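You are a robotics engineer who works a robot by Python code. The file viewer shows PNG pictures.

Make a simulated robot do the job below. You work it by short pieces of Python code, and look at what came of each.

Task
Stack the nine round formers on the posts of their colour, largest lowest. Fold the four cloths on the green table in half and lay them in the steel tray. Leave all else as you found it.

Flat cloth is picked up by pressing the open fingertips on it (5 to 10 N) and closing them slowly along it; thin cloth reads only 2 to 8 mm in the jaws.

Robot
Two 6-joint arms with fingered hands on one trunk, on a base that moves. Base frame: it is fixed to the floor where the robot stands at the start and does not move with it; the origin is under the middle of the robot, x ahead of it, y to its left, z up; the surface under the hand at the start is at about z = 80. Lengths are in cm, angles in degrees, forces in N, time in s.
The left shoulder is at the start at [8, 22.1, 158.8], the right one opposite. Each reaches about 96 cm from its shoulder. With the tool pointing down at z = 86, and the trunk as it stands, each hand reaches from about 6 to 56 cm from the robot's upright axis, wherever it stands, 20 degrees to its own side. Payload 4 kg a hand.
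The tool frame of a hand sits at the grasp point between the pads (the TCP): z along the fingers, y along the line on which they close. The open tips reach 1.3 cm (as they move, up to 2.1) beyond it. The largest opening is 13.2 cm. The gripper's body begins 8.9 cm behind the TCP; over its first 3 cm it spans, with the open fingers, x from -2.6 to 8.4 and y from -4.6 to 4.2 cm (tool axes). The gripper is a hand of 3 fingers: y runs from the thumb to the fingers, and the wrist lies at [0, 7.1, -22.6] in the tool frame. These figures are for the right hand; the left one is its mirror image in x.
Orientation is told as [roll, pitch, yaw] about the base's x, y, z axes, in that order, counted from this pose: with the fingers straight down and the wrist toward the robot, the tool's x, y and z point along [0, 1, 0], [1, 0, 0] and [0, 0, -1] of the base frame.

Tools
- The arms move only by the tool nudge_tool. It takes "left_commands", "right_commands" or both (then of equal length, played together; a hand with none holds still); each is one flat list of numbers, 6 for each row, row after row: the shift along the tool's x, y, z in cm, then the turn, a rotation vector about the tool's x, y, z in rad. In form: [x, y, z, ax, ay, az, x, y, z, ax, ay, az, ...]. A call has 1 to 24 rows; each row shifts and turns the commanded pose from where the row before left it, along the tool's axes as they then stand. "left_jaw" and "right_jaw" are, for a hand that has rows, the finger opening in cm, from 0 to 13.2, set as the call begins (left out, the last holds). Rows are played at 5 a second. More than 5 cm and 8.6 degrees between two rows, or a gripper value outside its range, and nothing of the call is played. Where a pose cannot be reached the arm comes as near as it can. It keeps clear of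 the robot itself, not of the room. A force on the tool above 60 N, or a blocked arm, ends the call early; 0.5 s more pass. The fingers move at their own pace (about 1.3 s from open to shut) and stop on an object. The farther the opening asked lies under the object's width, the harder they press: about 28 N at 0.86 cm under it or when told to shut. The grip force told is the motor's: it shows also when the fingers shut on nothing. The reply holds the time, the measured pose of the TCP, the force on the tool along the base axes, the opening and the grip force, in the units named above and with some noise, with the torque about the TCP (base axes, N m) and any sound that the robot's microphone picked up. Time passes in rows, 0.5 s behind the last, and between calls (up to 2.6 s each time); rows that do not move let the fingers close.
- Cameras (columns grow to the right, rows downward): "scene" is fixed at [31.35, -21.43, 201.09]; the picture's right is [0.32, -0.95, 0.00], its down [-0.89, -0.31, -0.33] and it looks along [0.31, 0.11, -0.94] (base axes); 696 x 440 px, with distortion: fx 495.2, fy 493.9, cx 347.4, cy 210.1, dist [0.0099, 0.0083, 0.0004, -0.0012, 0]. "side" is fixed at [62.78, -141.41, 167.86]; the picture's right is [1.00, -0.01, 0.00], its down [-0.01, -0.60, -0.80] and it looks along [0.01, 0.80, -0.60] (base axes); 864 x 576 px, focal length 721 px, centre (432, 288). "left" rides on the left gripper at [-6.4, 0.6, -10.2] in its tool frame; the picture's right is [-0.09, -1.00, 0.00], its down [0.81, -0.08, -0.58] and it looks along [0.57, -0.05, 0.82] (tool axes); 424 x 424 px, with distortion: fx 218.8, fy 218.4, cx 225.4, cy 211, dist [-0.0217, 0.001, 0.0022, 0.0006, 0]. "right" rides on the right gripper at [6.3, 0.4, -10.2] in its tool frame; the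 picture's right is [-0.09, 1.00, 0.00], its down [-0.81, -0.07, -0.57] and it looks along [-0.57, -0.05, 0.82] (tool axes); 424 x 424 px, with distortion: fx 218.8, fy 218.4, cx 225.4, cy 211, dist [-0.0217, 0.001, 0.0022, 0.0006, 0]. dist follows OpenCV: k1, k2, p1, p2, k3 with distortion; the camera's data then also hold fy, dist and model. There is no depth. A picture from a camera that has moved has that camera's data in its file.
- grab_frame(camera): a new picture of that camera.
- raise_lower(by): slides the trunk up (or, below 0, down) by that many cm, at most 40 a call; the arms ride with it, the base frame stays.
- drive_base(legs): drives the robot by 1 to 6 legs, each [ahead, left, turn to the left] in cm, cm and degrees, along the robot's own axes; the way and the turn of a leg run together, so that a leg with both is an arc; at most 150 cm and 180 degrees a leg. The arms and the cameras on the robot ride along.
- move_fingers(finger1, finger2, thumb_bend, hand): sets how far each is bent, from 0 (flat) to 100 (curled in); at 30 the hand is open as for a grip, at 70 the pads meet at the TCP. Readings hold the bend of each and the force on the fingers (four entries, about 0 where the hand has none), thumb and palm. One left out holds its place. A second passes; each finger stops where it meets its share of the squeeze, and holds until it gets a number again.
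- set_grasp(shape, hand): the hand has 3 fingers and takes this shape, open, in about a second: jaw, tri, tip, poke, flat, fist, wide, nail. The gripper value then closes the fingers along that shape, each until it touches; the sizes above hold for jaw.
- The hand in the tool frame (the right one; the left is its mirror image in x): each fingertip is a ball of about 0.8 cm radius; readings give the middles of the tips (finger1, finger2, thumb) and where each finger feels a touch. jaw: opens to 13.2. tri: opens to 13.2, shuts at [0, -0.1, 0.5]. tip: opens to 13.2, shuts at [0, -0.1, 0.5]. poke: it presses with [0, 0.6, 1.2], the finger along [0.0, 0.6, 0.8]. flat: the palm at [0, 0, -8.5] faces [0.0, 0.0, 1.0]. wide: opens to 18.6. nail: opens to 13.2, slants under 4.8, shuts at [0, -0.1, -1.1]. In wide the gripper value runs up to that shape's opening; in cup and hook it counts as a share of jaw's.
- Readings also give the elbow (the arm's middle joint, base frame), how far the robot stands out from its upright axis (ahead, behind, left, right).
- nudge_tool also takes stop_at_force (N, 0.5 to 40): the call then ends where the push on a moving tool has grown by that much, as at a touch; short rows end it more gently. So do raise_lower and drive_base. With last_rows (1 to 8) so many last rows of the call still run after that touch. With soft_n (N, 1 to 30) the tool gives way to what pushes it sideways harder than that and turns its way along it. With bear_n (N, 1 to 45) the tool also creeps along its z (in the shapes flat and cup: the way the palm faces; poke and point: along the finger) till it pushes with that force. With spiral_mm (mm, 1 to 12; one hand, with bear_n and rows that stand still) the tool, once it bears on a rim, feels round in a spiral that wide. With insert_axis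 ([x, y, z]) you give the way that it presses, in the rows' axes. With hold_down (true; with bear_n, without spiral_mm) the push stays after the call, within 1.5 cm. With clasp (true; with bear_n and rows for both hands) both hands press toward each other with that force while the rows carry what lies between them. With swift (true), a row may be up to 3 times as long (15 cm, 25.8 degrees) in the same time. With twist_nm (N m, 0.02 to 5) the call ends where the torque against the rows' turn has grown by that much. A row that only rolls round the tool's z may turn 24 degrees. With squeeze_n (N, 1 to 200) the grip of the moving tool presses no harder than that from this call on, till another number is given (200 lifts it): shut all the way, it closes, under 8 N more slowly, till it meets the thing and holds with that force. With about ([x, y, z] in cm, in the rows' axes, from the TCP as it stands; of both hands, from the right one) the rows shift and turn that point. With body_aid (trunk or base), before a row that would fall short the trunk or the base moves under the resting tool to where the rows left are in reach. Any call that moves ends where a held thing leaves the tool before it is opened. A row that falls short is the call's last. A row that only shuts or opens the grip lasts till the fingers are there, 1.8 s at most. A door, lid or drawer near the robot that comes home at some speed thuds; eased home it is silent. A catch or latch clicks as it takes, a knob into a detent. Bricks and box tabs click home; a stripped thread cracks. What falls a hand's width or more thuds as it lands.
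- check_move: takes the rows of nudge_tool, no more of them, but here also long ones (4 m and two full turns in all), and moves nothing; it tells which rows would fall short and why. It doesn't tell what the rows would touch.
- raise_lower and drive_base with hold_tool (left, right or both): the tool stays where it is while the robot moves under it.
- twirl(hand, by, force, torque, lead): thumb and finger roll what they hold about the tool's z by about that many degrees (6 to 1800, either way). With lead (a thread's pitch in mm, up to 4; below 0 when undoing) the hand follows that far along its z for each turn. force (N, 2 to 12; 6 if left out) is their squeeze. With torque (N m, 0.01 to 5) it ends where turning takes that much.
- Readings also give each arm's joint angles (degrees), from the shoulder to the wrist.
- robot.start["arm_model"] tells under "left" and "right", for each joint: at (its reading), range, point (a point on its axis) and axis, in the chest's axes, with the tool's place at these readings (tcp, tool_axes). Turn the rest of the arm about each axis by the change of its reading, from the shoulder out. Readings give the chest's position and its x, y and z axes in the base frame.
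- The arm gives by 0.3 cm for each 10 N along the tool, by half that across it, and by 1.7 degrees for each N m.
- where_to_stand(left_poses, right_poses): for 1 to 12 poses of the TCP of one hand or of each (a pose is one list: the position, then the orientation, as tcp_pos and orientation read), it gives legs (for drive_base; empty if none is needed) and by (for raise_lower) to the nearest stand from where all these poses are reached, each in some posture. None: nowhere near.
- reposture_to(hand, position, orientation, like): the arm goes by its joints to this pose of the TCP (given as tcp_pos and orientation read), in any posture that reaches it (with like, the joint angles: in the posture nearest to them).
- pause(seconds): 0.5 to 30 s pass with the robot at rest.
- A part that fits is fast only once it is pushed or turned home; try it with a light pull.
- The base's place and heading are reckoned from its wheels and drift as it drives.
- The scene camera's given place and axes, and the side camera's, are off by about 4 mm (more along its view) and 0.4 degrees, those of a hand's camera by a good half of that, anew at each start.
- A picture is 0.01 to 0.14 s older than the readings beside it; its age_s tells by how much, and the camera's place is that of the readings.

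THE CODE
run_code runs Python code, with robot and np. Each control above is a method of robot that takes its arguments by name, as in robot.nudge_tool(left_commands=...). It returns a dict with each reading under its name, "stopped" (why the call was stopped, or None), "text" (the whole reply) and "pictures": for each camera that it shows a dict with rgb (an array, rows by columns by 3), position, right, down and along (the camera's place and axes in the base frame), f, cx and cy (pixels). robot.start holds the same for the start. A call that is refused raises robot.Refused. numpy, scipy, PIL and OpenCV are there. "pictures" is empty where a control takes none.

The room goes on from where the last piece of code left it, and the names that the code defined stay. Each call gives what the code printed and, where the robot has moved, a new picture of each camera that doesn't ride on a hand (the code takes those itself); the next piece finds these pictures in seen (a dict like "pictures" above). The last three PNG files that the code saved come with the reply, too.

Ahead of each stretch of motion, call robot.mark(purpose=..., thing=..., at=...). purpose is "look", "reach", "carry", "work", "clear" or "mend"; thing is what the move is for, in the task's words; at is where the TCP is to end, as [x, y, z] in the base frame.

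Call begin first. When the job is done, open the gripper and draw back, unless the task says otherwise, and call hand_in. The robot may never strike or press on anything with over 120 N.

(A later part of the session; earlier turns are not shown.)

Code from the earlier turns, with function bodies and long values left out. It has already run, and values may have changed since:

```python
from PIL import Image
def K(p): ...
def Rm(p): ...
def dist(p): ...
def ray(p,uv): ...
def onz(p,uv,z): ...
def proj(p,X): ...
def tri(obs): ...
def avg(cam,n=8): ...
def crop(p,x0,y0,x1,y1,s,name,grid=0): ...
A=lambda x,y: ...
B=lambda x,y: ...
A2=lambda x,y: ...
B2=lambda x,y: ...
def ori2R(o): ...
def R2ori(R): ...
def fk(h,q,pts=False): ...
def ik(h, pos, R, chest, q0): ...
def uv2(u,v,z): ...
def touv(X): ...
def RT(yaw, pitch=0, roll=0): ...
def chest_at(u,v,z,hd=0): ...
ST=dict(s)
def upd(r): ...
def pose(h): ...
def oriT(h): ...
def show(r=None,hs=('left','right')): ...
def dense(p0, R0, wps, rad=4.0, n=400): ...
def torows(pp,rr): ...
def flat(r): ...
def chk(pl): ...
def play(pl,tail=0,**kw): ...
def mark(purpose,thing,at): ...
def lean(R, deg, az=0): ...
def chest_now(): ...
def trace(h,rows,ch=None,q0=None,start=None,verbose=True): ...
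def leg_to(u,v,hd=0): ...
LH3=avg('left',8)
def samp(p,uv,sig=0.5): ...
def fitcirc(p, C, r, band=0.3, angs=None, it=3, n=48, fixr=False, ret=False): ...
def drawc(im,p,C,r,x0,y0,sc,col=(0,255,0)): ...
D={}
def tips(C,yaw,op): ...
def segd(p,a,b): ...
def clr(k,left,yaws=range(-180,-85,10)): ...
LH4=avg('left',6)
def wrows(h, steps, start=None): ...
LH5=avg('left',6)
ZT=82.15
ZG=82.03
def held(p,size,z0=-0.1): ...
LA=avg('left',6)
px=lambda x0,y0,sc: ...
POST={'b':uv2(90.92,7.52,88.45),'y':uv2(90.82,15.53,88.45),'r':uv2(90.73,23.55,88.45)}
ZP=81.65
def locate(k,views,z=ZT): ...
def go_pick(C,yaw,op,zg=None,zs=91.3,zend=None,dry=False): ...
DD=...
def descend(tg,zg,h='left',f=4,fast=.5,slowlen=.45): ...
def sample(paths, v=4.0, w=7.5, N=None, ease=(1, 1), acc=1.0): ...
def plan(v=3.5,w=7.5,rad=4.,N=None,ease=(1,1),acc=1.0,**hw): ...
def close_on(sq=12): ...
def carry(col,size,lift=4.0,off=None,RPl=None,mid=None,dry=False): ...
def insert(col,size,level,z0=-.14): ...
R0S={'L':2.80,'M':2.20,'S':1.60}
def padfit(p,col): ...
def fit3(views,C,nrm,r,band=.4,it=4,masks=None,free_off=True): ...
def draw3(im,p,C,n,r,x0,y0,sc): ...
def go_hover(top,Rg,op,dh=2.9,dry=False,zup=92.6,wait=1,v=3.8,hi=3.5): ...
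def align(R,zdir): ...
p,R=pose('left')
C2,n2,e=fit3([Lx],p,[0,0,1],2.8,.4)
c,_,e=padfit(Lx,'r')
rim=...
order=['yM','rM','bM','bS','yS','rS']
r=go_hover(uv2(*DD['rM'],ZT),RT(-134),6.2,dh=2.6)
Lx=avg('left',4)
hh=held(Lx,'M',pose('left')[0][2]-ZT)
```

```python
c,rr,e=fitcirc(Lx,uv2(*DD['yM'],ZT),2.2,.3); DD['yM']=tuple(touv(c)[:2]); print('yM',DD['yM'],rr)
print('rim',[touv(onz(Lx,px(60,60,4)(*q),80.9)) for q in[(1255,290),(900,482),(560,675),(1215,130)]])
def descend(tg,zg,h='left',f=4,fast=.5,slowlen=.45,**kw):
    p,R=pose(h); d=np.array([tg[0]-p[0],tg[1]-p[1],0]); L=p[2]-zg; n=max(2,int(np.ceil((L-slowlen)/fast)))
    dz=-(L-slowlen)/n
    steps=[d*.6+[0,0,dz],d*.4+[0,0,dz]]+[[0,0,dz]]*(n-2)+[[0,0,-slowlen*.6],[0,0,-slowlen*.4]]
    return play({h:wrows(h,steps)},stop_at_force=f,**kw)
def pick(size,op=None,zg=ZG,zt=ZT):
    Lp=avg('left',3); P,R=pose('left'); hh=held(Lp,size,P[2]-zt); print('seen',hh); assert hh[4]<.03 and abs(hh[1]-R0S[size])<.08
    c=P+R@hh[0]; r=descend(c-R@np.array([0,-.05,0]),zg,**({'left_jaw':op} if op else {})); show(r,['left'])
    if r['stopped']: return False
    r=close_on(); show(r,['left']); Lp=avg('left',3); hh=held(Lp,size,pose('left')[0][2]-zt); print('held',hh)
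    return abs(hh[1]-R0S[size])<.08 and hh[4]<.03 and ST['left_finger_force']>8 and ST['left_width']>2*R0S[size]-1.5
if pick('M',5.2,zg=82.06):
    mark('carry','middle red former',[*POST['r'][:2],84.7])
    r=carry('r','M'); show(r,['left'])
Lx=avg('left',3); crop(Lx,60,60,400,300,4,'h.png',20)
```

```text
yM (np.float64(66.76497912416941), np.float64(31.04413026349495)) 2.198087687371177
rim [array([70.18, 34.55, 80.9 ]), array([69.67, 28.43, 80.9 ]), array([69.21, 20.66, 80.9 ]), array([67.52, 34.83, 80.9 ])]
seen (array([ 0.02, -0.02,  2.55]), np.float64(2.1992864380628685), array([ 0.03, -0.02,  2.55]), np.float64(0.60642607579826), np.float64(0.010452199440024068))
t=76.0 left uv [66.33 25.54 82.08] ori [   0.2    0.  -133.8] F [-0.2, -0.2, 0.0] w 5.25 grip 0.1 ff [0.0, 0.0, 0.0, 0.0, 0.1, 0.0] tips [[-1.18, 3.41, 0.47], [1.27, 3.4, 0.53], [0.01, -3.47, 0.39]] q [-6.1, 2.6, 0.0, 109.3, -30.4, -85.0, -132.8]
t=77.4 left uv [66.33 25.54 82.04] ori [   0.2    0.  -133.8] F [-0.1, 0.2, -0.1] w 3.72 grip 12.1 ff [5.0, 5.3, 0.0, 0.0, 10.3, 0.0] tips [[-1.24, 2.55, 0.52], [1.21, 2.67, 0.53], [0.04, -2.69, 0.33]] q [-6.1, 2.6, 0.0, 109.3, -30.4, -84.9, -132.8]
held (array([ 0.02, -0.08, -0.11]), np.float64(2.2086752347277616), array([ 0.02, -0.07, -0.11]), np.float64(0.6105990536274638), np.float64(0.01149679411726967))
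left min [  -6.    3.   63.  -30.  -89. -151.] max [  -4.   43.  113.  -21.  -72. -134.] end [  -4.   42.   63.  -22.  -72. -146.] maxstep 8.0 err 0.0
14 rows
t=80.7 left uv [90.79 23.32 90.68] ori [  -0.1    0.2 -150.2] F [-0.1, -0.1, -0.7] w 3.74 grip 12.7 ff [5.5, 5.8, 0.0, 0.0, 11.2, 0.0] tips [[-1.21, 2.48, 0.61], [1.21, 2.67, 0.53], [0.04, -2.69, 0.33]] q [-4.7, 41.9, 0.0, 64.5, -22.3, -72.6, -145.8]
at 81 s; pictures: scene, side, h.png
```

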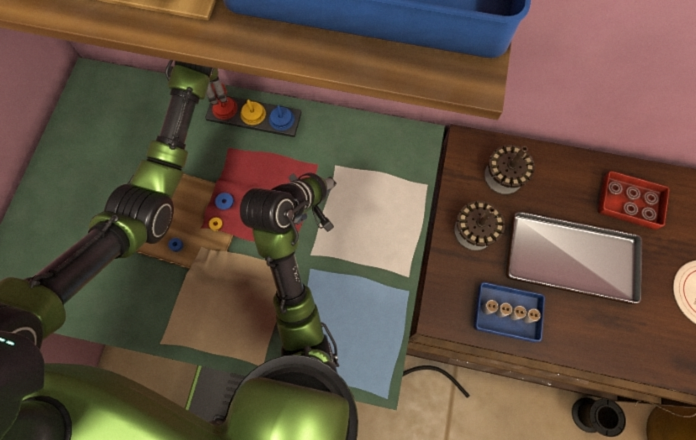

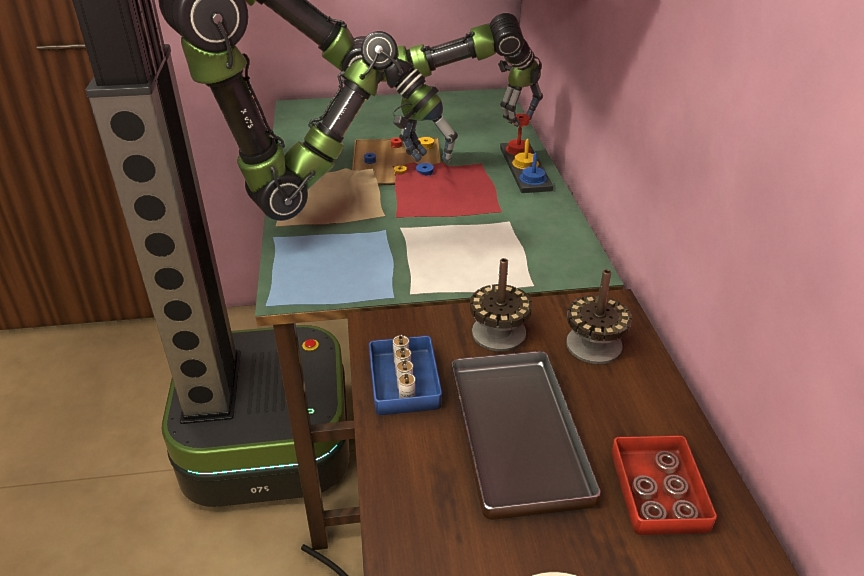

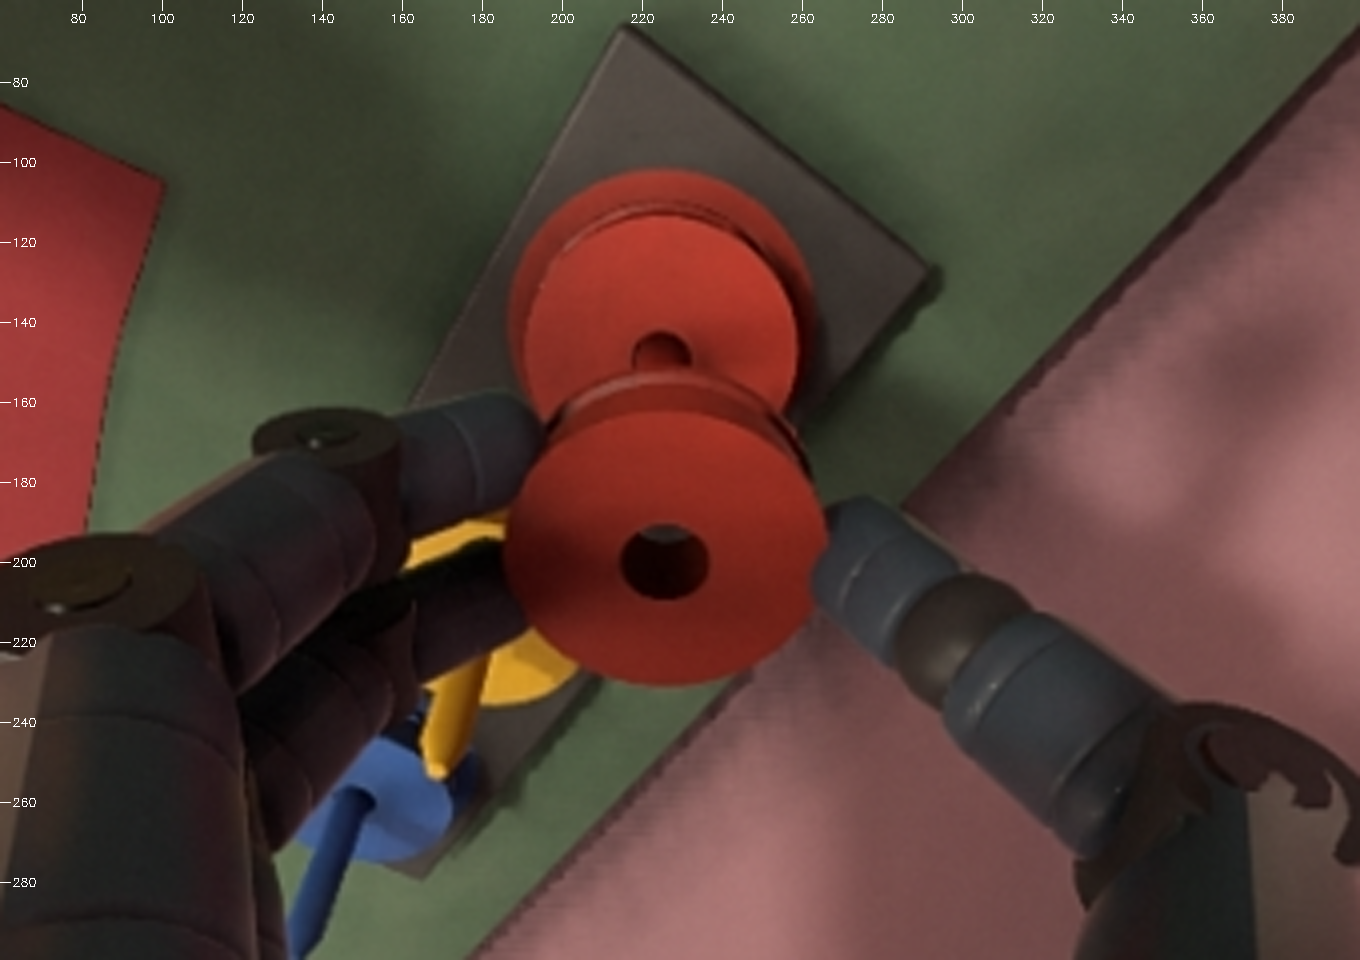

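```python
def seated(level): return abs(pose('left')[0][2]-(ZP+1.6*level+1.5))<.3
r=insert('r','M',1,-.11)
La=avg('left',3); crop(La,100,80,350,300,4,'a.png',20)
if seated(1):
    mark('reach','middle yellow former',uv2(*DD['yM'],ZG))
    r=go_hover(uv2(*DD['yM'],ZT),RT(-130),5.3,dh=2.6); show(r,['left'])
    Lx=avg('left',3); crop(Lx,60,60,400,300,4,'h.png',20); print(held(Lx,'M',pose('left')[0][2]-ZT))
```

```text
held [-0.01 -0.1  -0.11] 2.198 [-0.   -0.09 -0.11] 0.009
scaled [-0.01 -0.1  -0.1 ]
corr [-0.13  0.11  0.  ]
t=84.0 left uv [90.63 23.48 84.71] ori [  -0.1    0.2 -150.2] F [-0.3, 0.1, 0.3] w 3.74 grip 12.4 ff [5.7, 5.9, 0.1, 0.0, 11.2, 0.1] tips [[-1.21, 2.48, 0.61], [1.19, 2.4, 0.5], [0.04, -2.69, 0.33]] q [-4.6, 40.4, 0.0, 57.3, -23.6, -64.4, -142.2]
aim z 84.75
left min [  -4.    5.   56.  -28.  -91. -147.] max [   2.   42.  113.  -22.  -64. -138.] end [   2.    5.  111.  -28.  -87. -138.] maxstep 8.0 err 0.0
17 rows
t=88.7 left uv [66.77 31.06 84.85] ori [  -0.2    0.  -130. ] F [0.4, 0.0, 0.6] w 5.28 grip 0.0 ff [0.1, 0.0, 0.0, 0.0, 0.0, 0.0] tips [[-1.18, 3.37, 0.52], [1.25, 3.38, 0.48], [-0.04, -3.54, 0.37]] q [1.4, 5.0, 0.0, 111.3, -28.8, -87.5, -138.1]
(array([0.01, 0.02, 2.7 ]), np.float64(2.195952555628748), array([0.01, 0.03, 2.7 ]), np.float64(0.6073016501451397), np.float64(0.0071102552854364))
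at 89 s; pictures: scene, side, a.png, h.png
```

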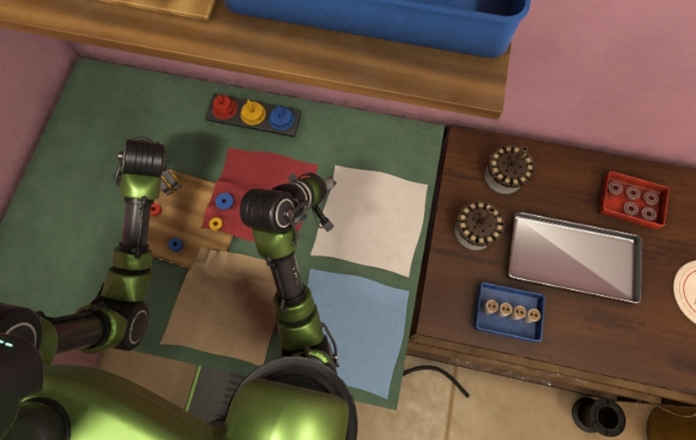

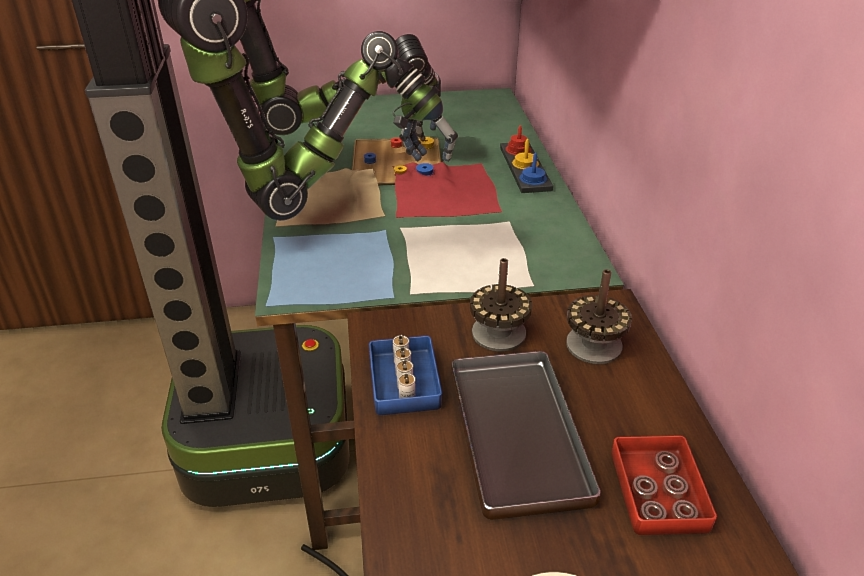

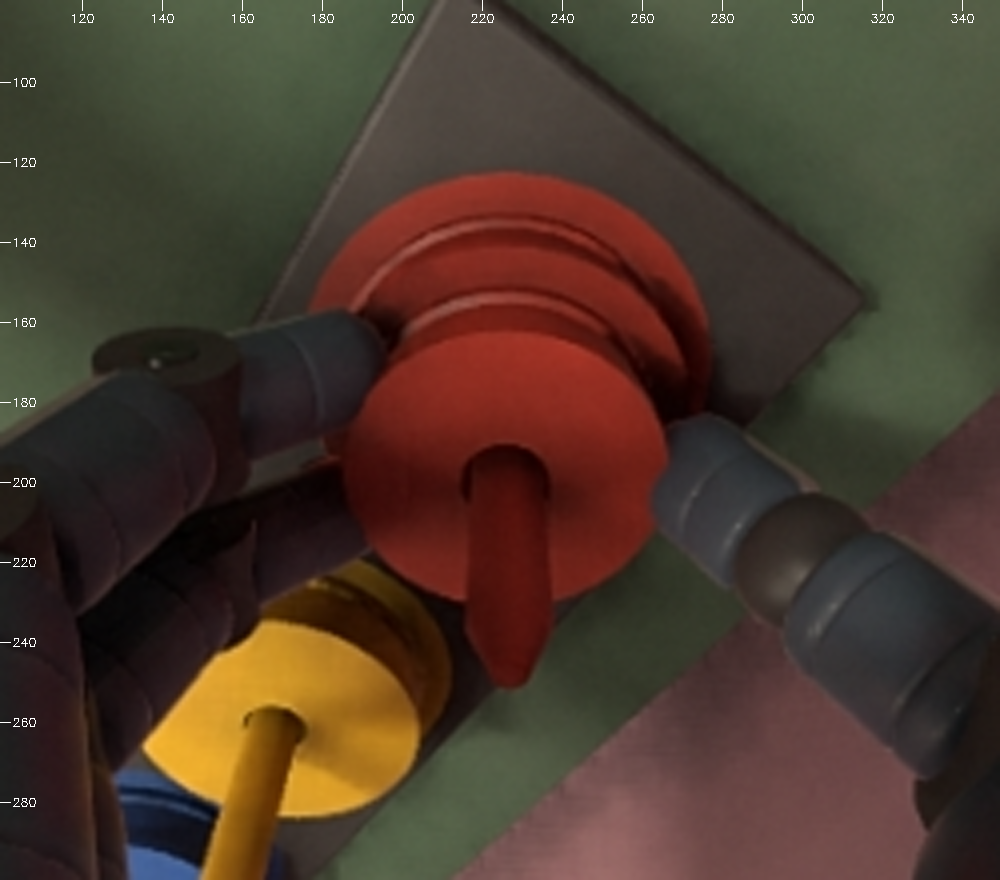

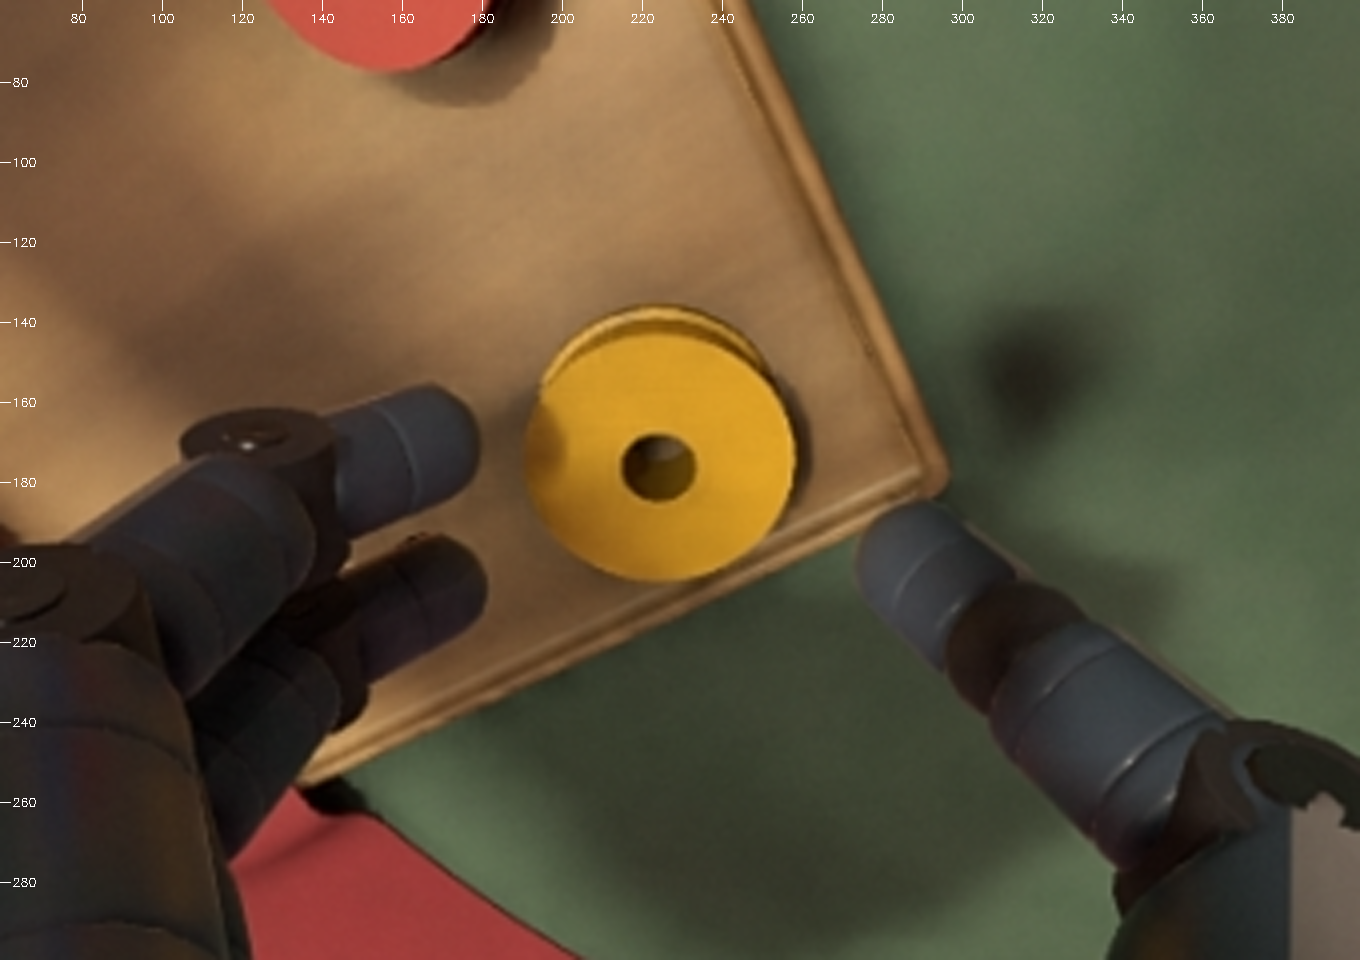

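```python
if pick('M',zg=82.06):
    mark('carry','middle yellow former',[*POST['y'][:2],84.7])
    r=carry('y','M'); show(r,['left'])
    r=insert('y','M',1,-.11)
La=avg('left',3); crop(La,100,80,350,300,4,'a.png',20)
FT={}
for k,views in {'bM':[LH3,LH4,LA],'yS':[LH3,LH4,LH5]}.items():
    C,n,e=fit3(views,uv2(*DD[k],ZT),[0,0,1],R0S[k[1]],.3); FT[k]=(C,n); print(k,touv(C),touv(n),e)
crop(LH5,110,240,260,380,8,'b.png',10)
```

```text
seen (array([0.  , 0.03, 2.7 ]), np.float64(2.1960575320509257), array([0.01, 0.03, 2.7 ]), np.float64(0.6075376758239162), np.float64(0.008258178673989525))
t=90.4 left uv [66.65 30.99 82.06] ori [  -0.2    0.  -130. ] F [-0.1, -0.3, -0.4] w 5.28 grip 0.0 ff [0.1, 0.0, 0.0, 0.0, 0.0, 0.1] tips [[-1.18, 3.37, 0.52], [1.25, 3.38, 0.48], [-0.04, -3.54, 0.37]] q [1.3, 3.5, 0.0, 108.2, -29.0, -83.5, -135.9]
t=92.4 left uv [66.65 30.99 82.05] ori [  -0.2    0.  -130. ] F [-0.7, -0.3, -0.3] w 3.74 grip 11.6 ff [5.4, 5.3, 0.0, 0.0, 10.4, 0.1] tips [[-1.2, 2.46, 0.42], [1.14, 2.56, 0.55], [0.09, -2.7, 0.31]] q [1.3, 3.5, 0.0, 108.2, -29.0, -83.5, -135.8]
held (array([ 0.11, -0.12, -0.1 ]), np.float64(2.2082328684162063), array([ 0.11, -0.11, -0.1 ]), np.float64(0.6126048853834193), np.float64(0.008256068855535315))
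left min [ -12.    4.   59.  -28.  -88. -148.] max [   2.   45.  112.  -23.  -73. -137.] end [ -12.   45.   59.  -26.  -73. -138.] maxstep 8.0 err 0.0
15 rows
t=95.9 left uv [90.84 15.49 90.72] ori [   0.    -0.1 -149.8] F [-0.2, -0.2, -1.4] w 3.77 grip 12.2 ff [5.3, 5.6, 0.0, 0.2, 10.6, 0.0] tips [[-1.2, 2.46, 0.42], [1.14, 2.56, 0.55], [0.09, -2.7, 0.31]] q [-11.8, 44.2, 0.0, 60.4, -26.2, -74.1, -138.2]
held [ 0.07 -0.12 -0.11] 2.204 [ 0.07 -0.12 -0.11] 0.007
scaled [ 0.06 -0.12 -0.13]
corr [-0.14 -0.    0.  ]
t=99.2 left uv [90.71 15.49 84.7 ] ori [   0.1   -0.1 -149.8] F [0.3, -0.2, 0.5] w 3.77 grip 12.2 ff [5.5, 5.8, 0.0, 0.0, 11.1, 0.1] tips [[-1.2, 2.46, 0.42], [1.14, 2.56, 0.55], [0.09, -2.7, 0.31]] q [-11.8, 43.0, 0.0, 52.5, -27.7, -65.9, -133.8]
aim z 84.72
bM [64.68 15.55 82.16] [-0.03 -0.02  1.  ] 0.022651665112838337
yS [58.39 16.01 82.21] [-0.01  0.    1.  ] 0.025114480642925097
at 99 s; pictures: scene, side, a.png, b.png
```

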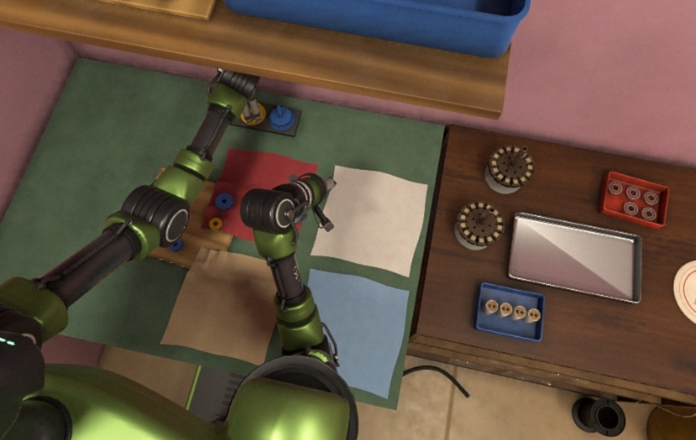

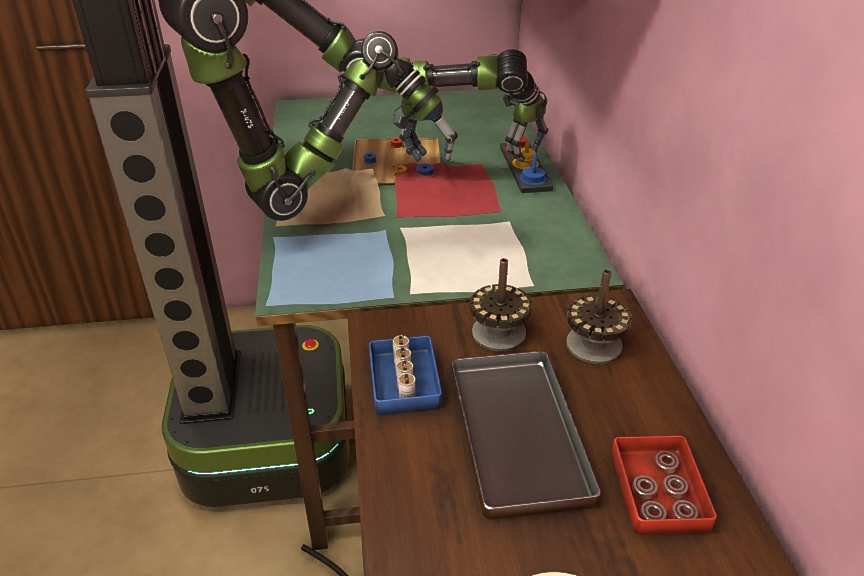

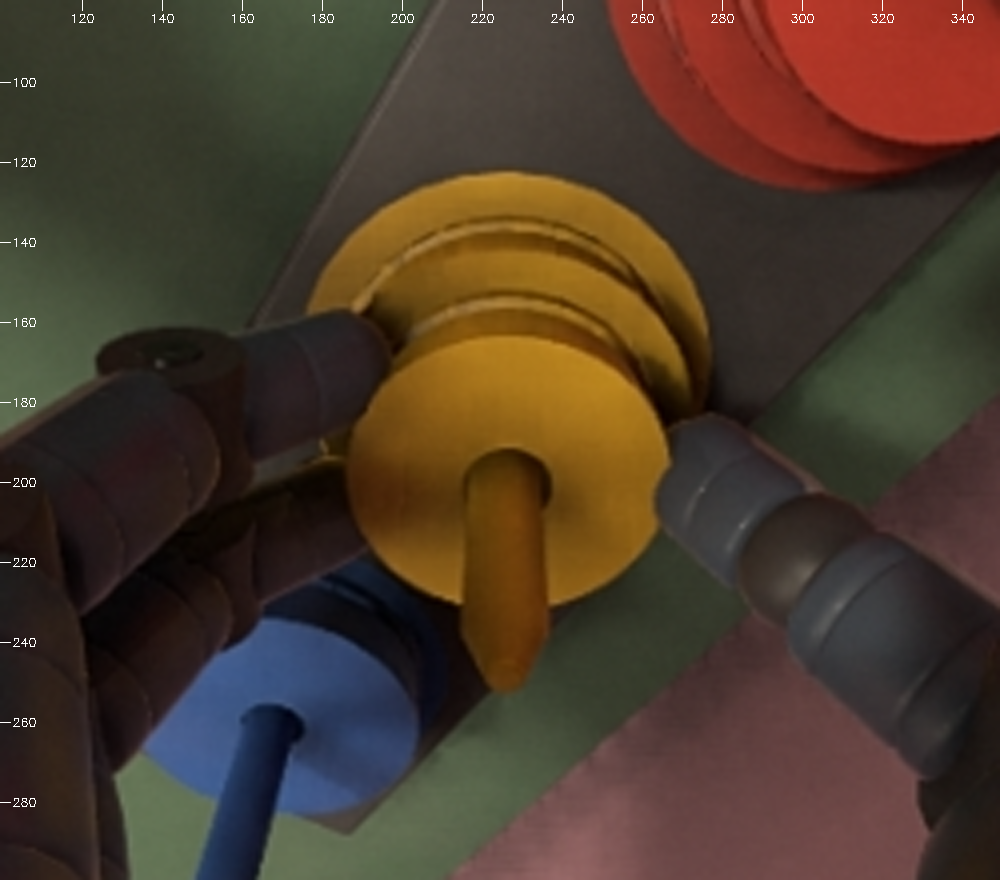

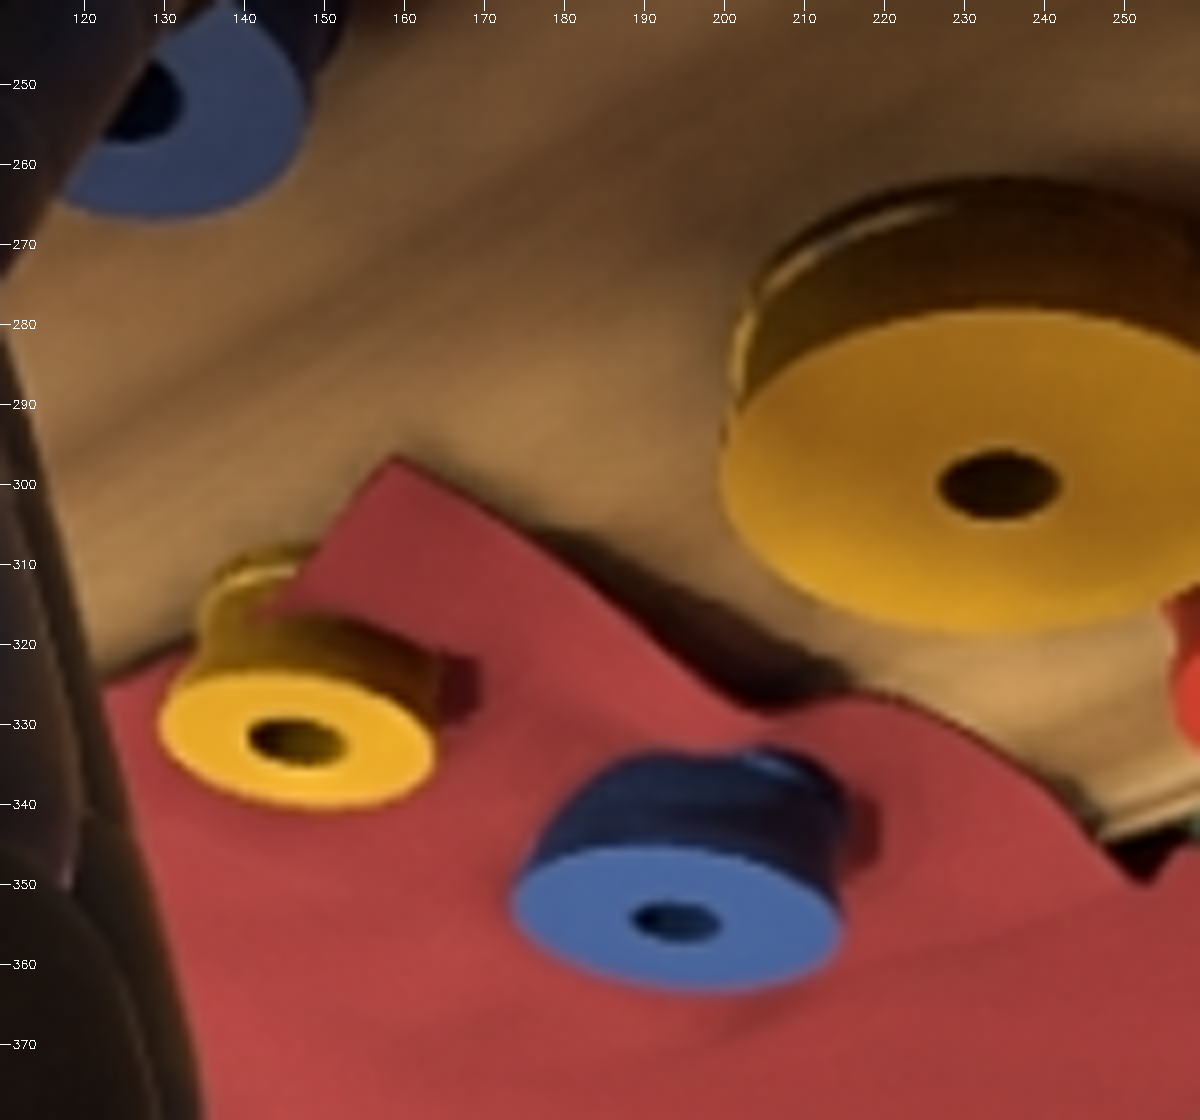

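```python
DD['bM']=(64.72,15.48)
mark('reach','middle blue former',uv2(*DD['bM'],82.1))
r=go_hover(uv2(*DD['bM'],ZT),RT(-140),5.3,dh=2.8); show(r,['left'])
Lx=avg('left',4); crop(Lx,60,60,400,300,4,'h.png',20); print(held(Lx,'M',pose('left')[0][2]-ZT))
C,n,e=fit3([Lx],uv2(*DD['bM'],ZT),[0,0,1],2.2,.3); print(touv(C),touv(n),e)
```

```text
left min [ -20.    4.   51.  -34.  -97. -139.] max [ -12.   44.  114.  -26.  -65. -129.] end [ -20.    4.  112.  -34.  -93. -129.] maxstep 8.0 err 0.0
18 rows
t=104.1 left uv [64.71 15.55 84.95] ori [   0.2    0.1 -140.4] F [0.4, 0.1, 0.1] w 5.28 grip 0.0 ff [0.0, 0.0, 0.1, 0.0, 0.1, 0.0] tips [[-1.27, 3.37, 0.47], [1.13, 3.44, 0.52], [0.05, -3.51, 0.41]] q [-20.5, 3.8, 0.0, 112.8, -33.8, -92.8, -129.3]
(array([0.02, 0.05, 2.8 ]), np.float64(2.2167488412573886), array([0.02, 0.06, 2.8 ]), np.float64(0.6097049147419722), np.float64(0.01562700973612329))
[64.64 15.53 82.25] [-0.03 -0.03  1.  ] 0.007441710553756531
at 104 s; pictures: scene, side, h.png
```

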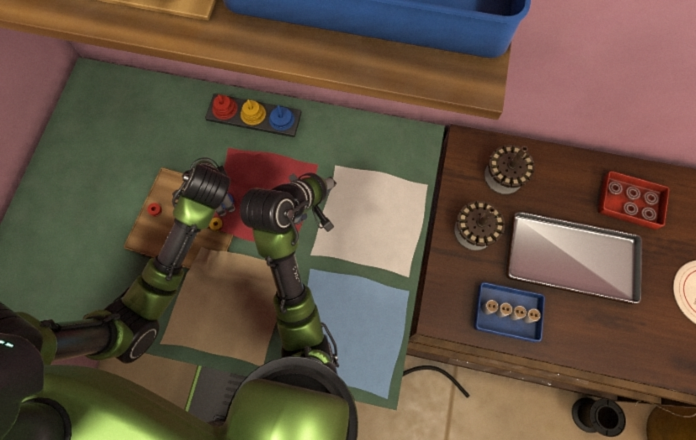

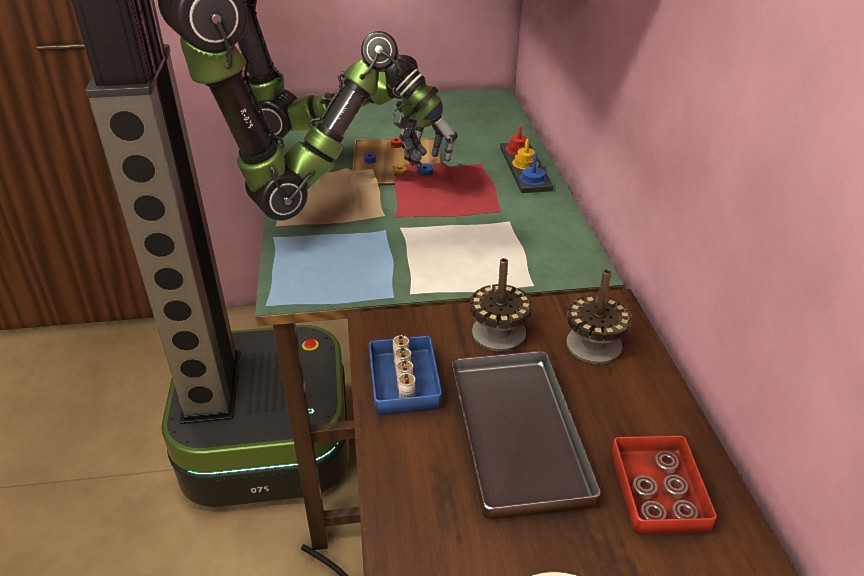

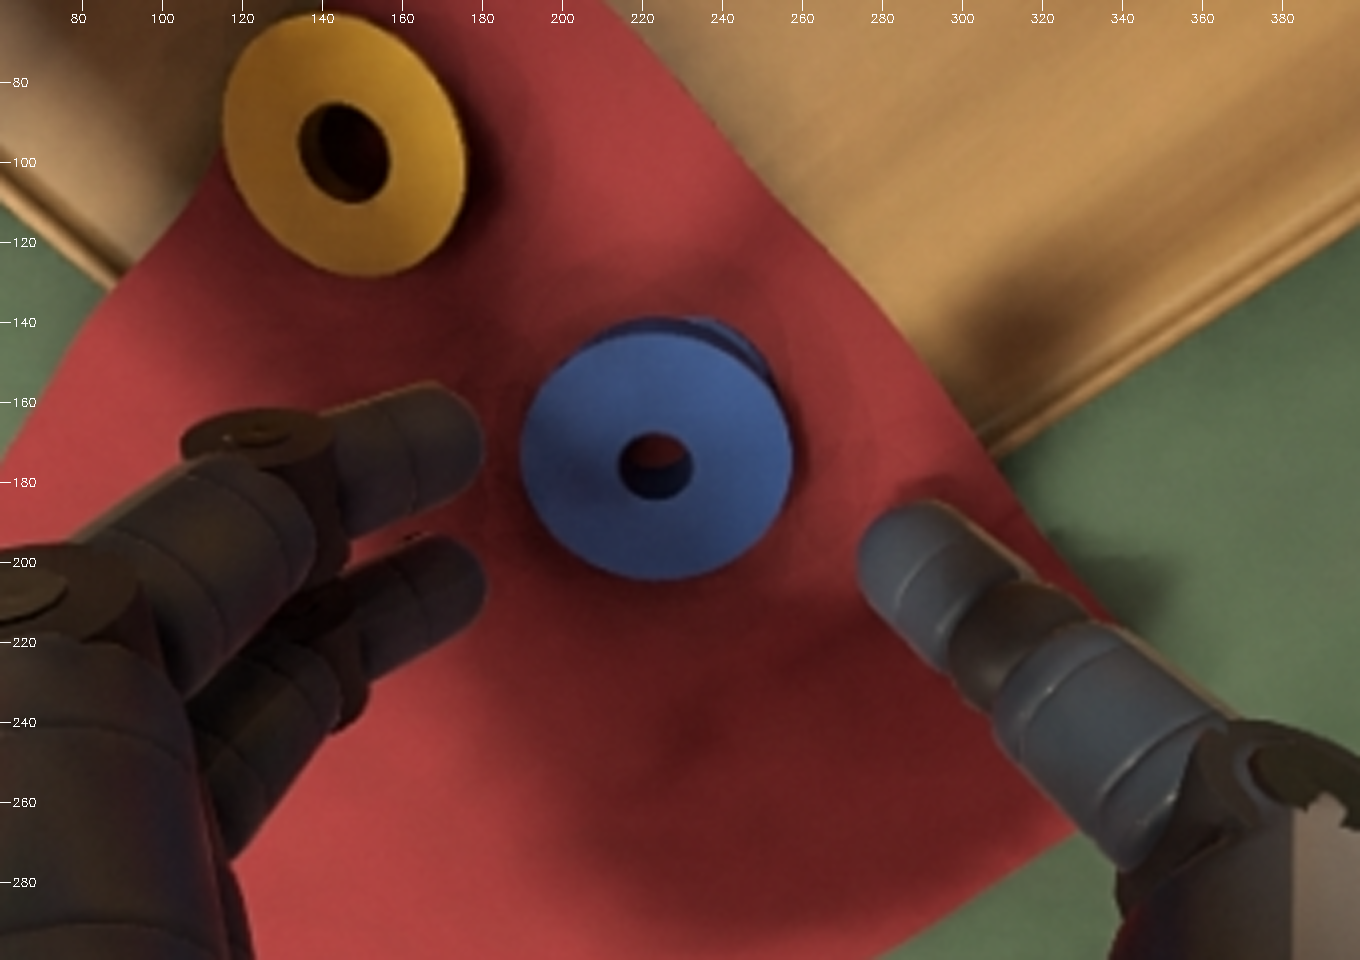

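```python
p,R=pose('left'); Rg=align(R,-n); g=C-n*0.02-Rg@np.array([0,-.06,0])
pl=plan(v=.5,w=1,rad=.3,acc=.2,left=[(g+n*1.8,Rg),(g,Rg)])
r=play(pl,stop_at_force=4); show(r,['left'])
if not r['stopped']:
    r=close_on(); show(r,['left'])
    La=avg('left',3); crop(La,100,80,350,300,4,'a.png',20)
    p,R=pose('left'); mark('carry','middle blue former',[*POST['b'][:2],84.8])
    r=play(plan(v=1.5,acc=.6,left=[(p+[0,0,3.5],R)])); show(r,['left'])
    Lx=avg('left',4); crop(Lx,60,60,400,300,4,'h.png',20); p,R=pose('left'); C2,n2,e=fit3([Lx],p,[0,0,1],2.2,.3); print(R.T@(C2-p),R.T@n2,e)
```

```text
t=105.8 left uv [64.53 15.48 82.26] ori [  -0.1    1.8 -140.3] F [0.0, 0.3, 0.0] w 5.28 grip 0.1 ff [0.1, 0.0, 0.0, 0.0, 0.0, 0.0] tips [[-1.27, 3.37, 0.47], [1.13, 3.44, 0.52], [0.05, -3.51, 0.41]] q [-21.7, 2.0, 0.0, 109.9, -35.7, -88.6, -125.9]
t=107.1 left uv [64.62 15.48 82.19] ori [  -0.1    1.8 -140.3] F [-0.4, 0.1, -0.2] w 3.67 grip 11.5 ff [5.1, 6.3, 0.1, 0.0, 11.7, 0.0] tips [[-1.19, 2.51, 0.53], [1.15, 2.59, 0.5], [0.04, -2.67, 0.31]] q [-21.6, 2.0, 0.0, 109.7, -35.7, -88.5, -125.9]
t=108.6 left uv [64.53 15.43 85.71] ori [  -0.5    2.  -140.3] F [0.4, -0.1, -1.5] w 3.67 grip 12.2 ff [5.3, 6.3, 0.1, 0.0, 11.6, 0.0] tips [[-1.19, 2.51, 0.53], [1.15, 2.59, 0.5], [0.04, -2.67, 0.31]] q [-21.9, 3.8, 0.0, 113.8, -36.3, -93.5, -129.3]
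[ 0.06 -0.13 -0.05] [-0.02  0.02 -1.  ] 0.008160743790988745
at 109 s; pictures: scene, side, a.png, h.png
```

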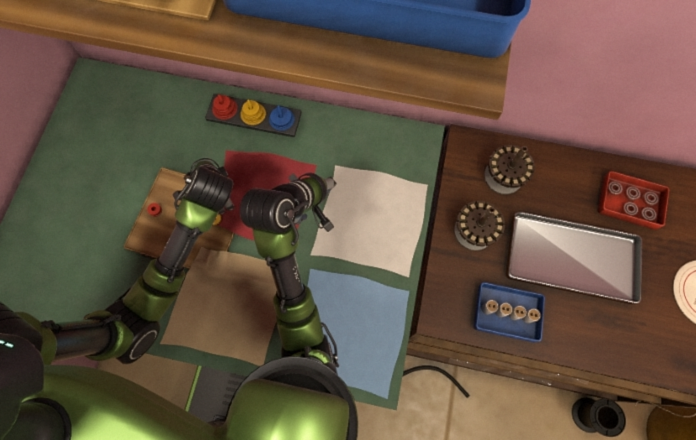

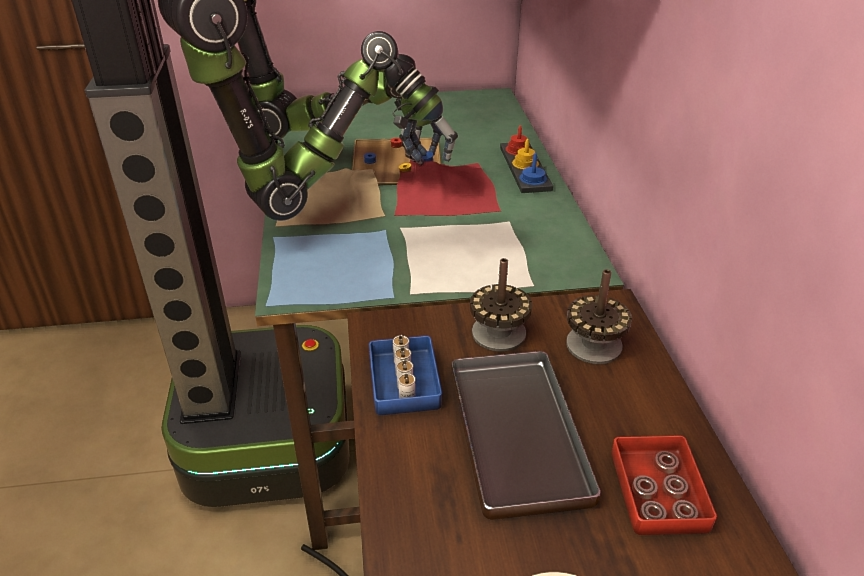

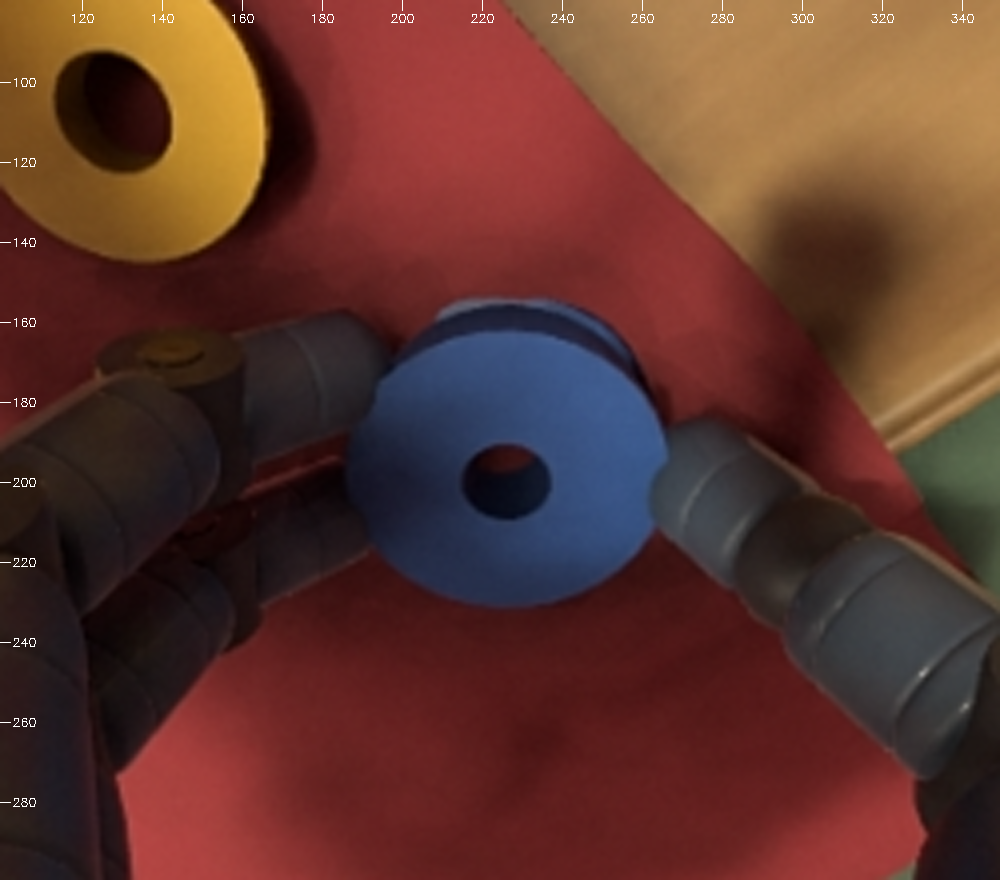

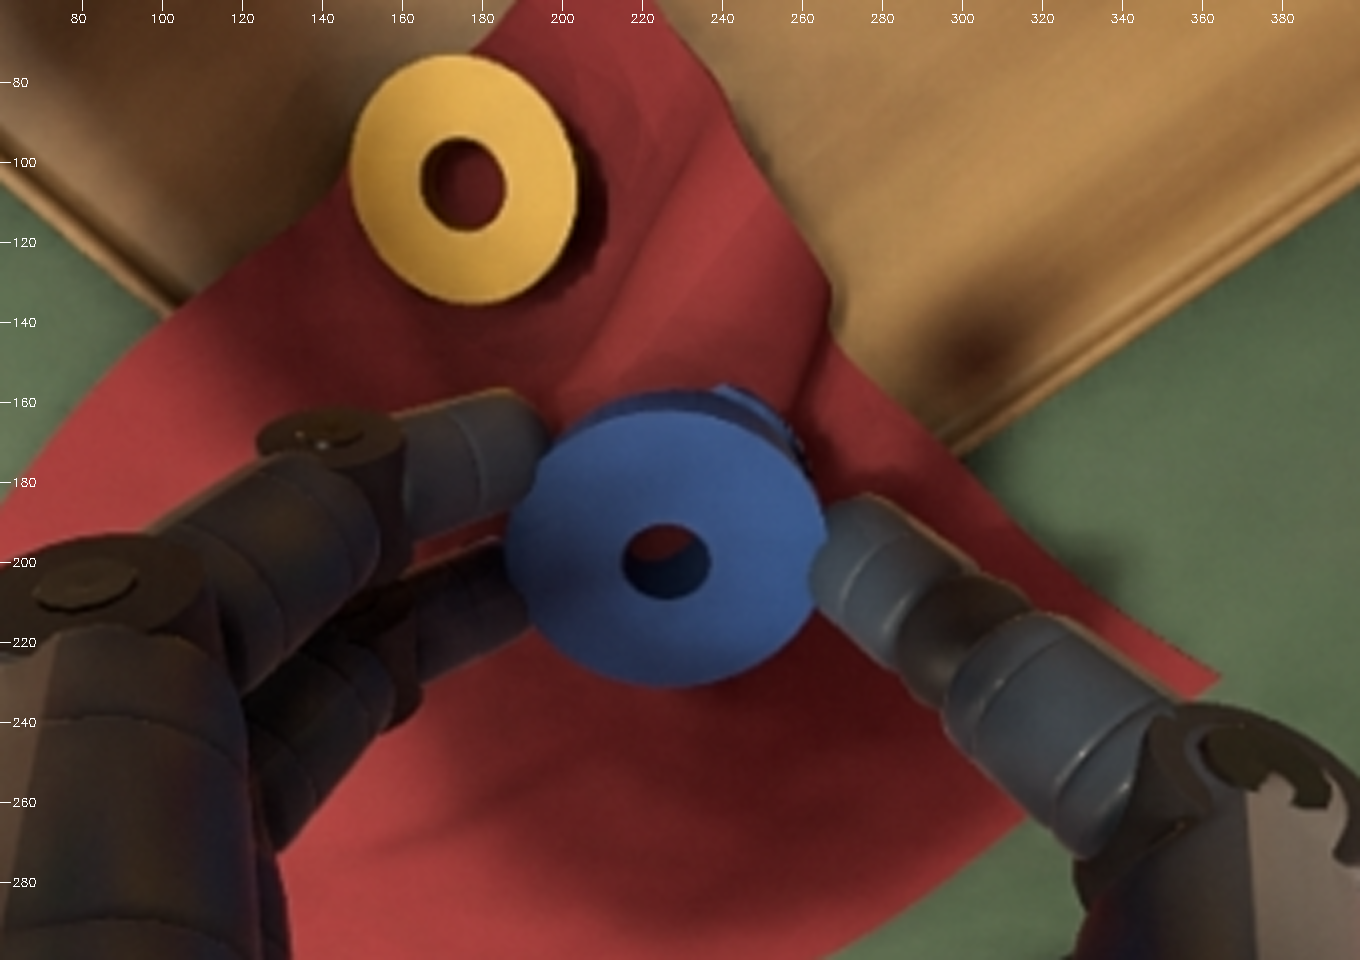

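```python
Rr=avg('right',6); S3=avg('side',8); Lx=avg('left',8)
q=proj(Rr,pose('left')[0]); print(q)
crop(Rr,0,0,424,424,3,'a.png',20); crop(S3,380,125,470,200,14,'b.png')
im=crop(Lx,160,120,300,250,9,None); Image.fromarray((255*(im/255.)**.6).astype(np.uint8)).save('h.png')
print(ST['left_touch'] if 'left_touch' in ST else None, ST['left_wrist_torque'])
```

```text
[346.74 247.94]
[[-0.83, 2.06, 0.5], [0.89, 2.11, 0.44], [-0.1, -1.96, 0.39]] [0.03, 0.04, 0.0]
at 109 s; pictures: a.png, b.png, h.png
```

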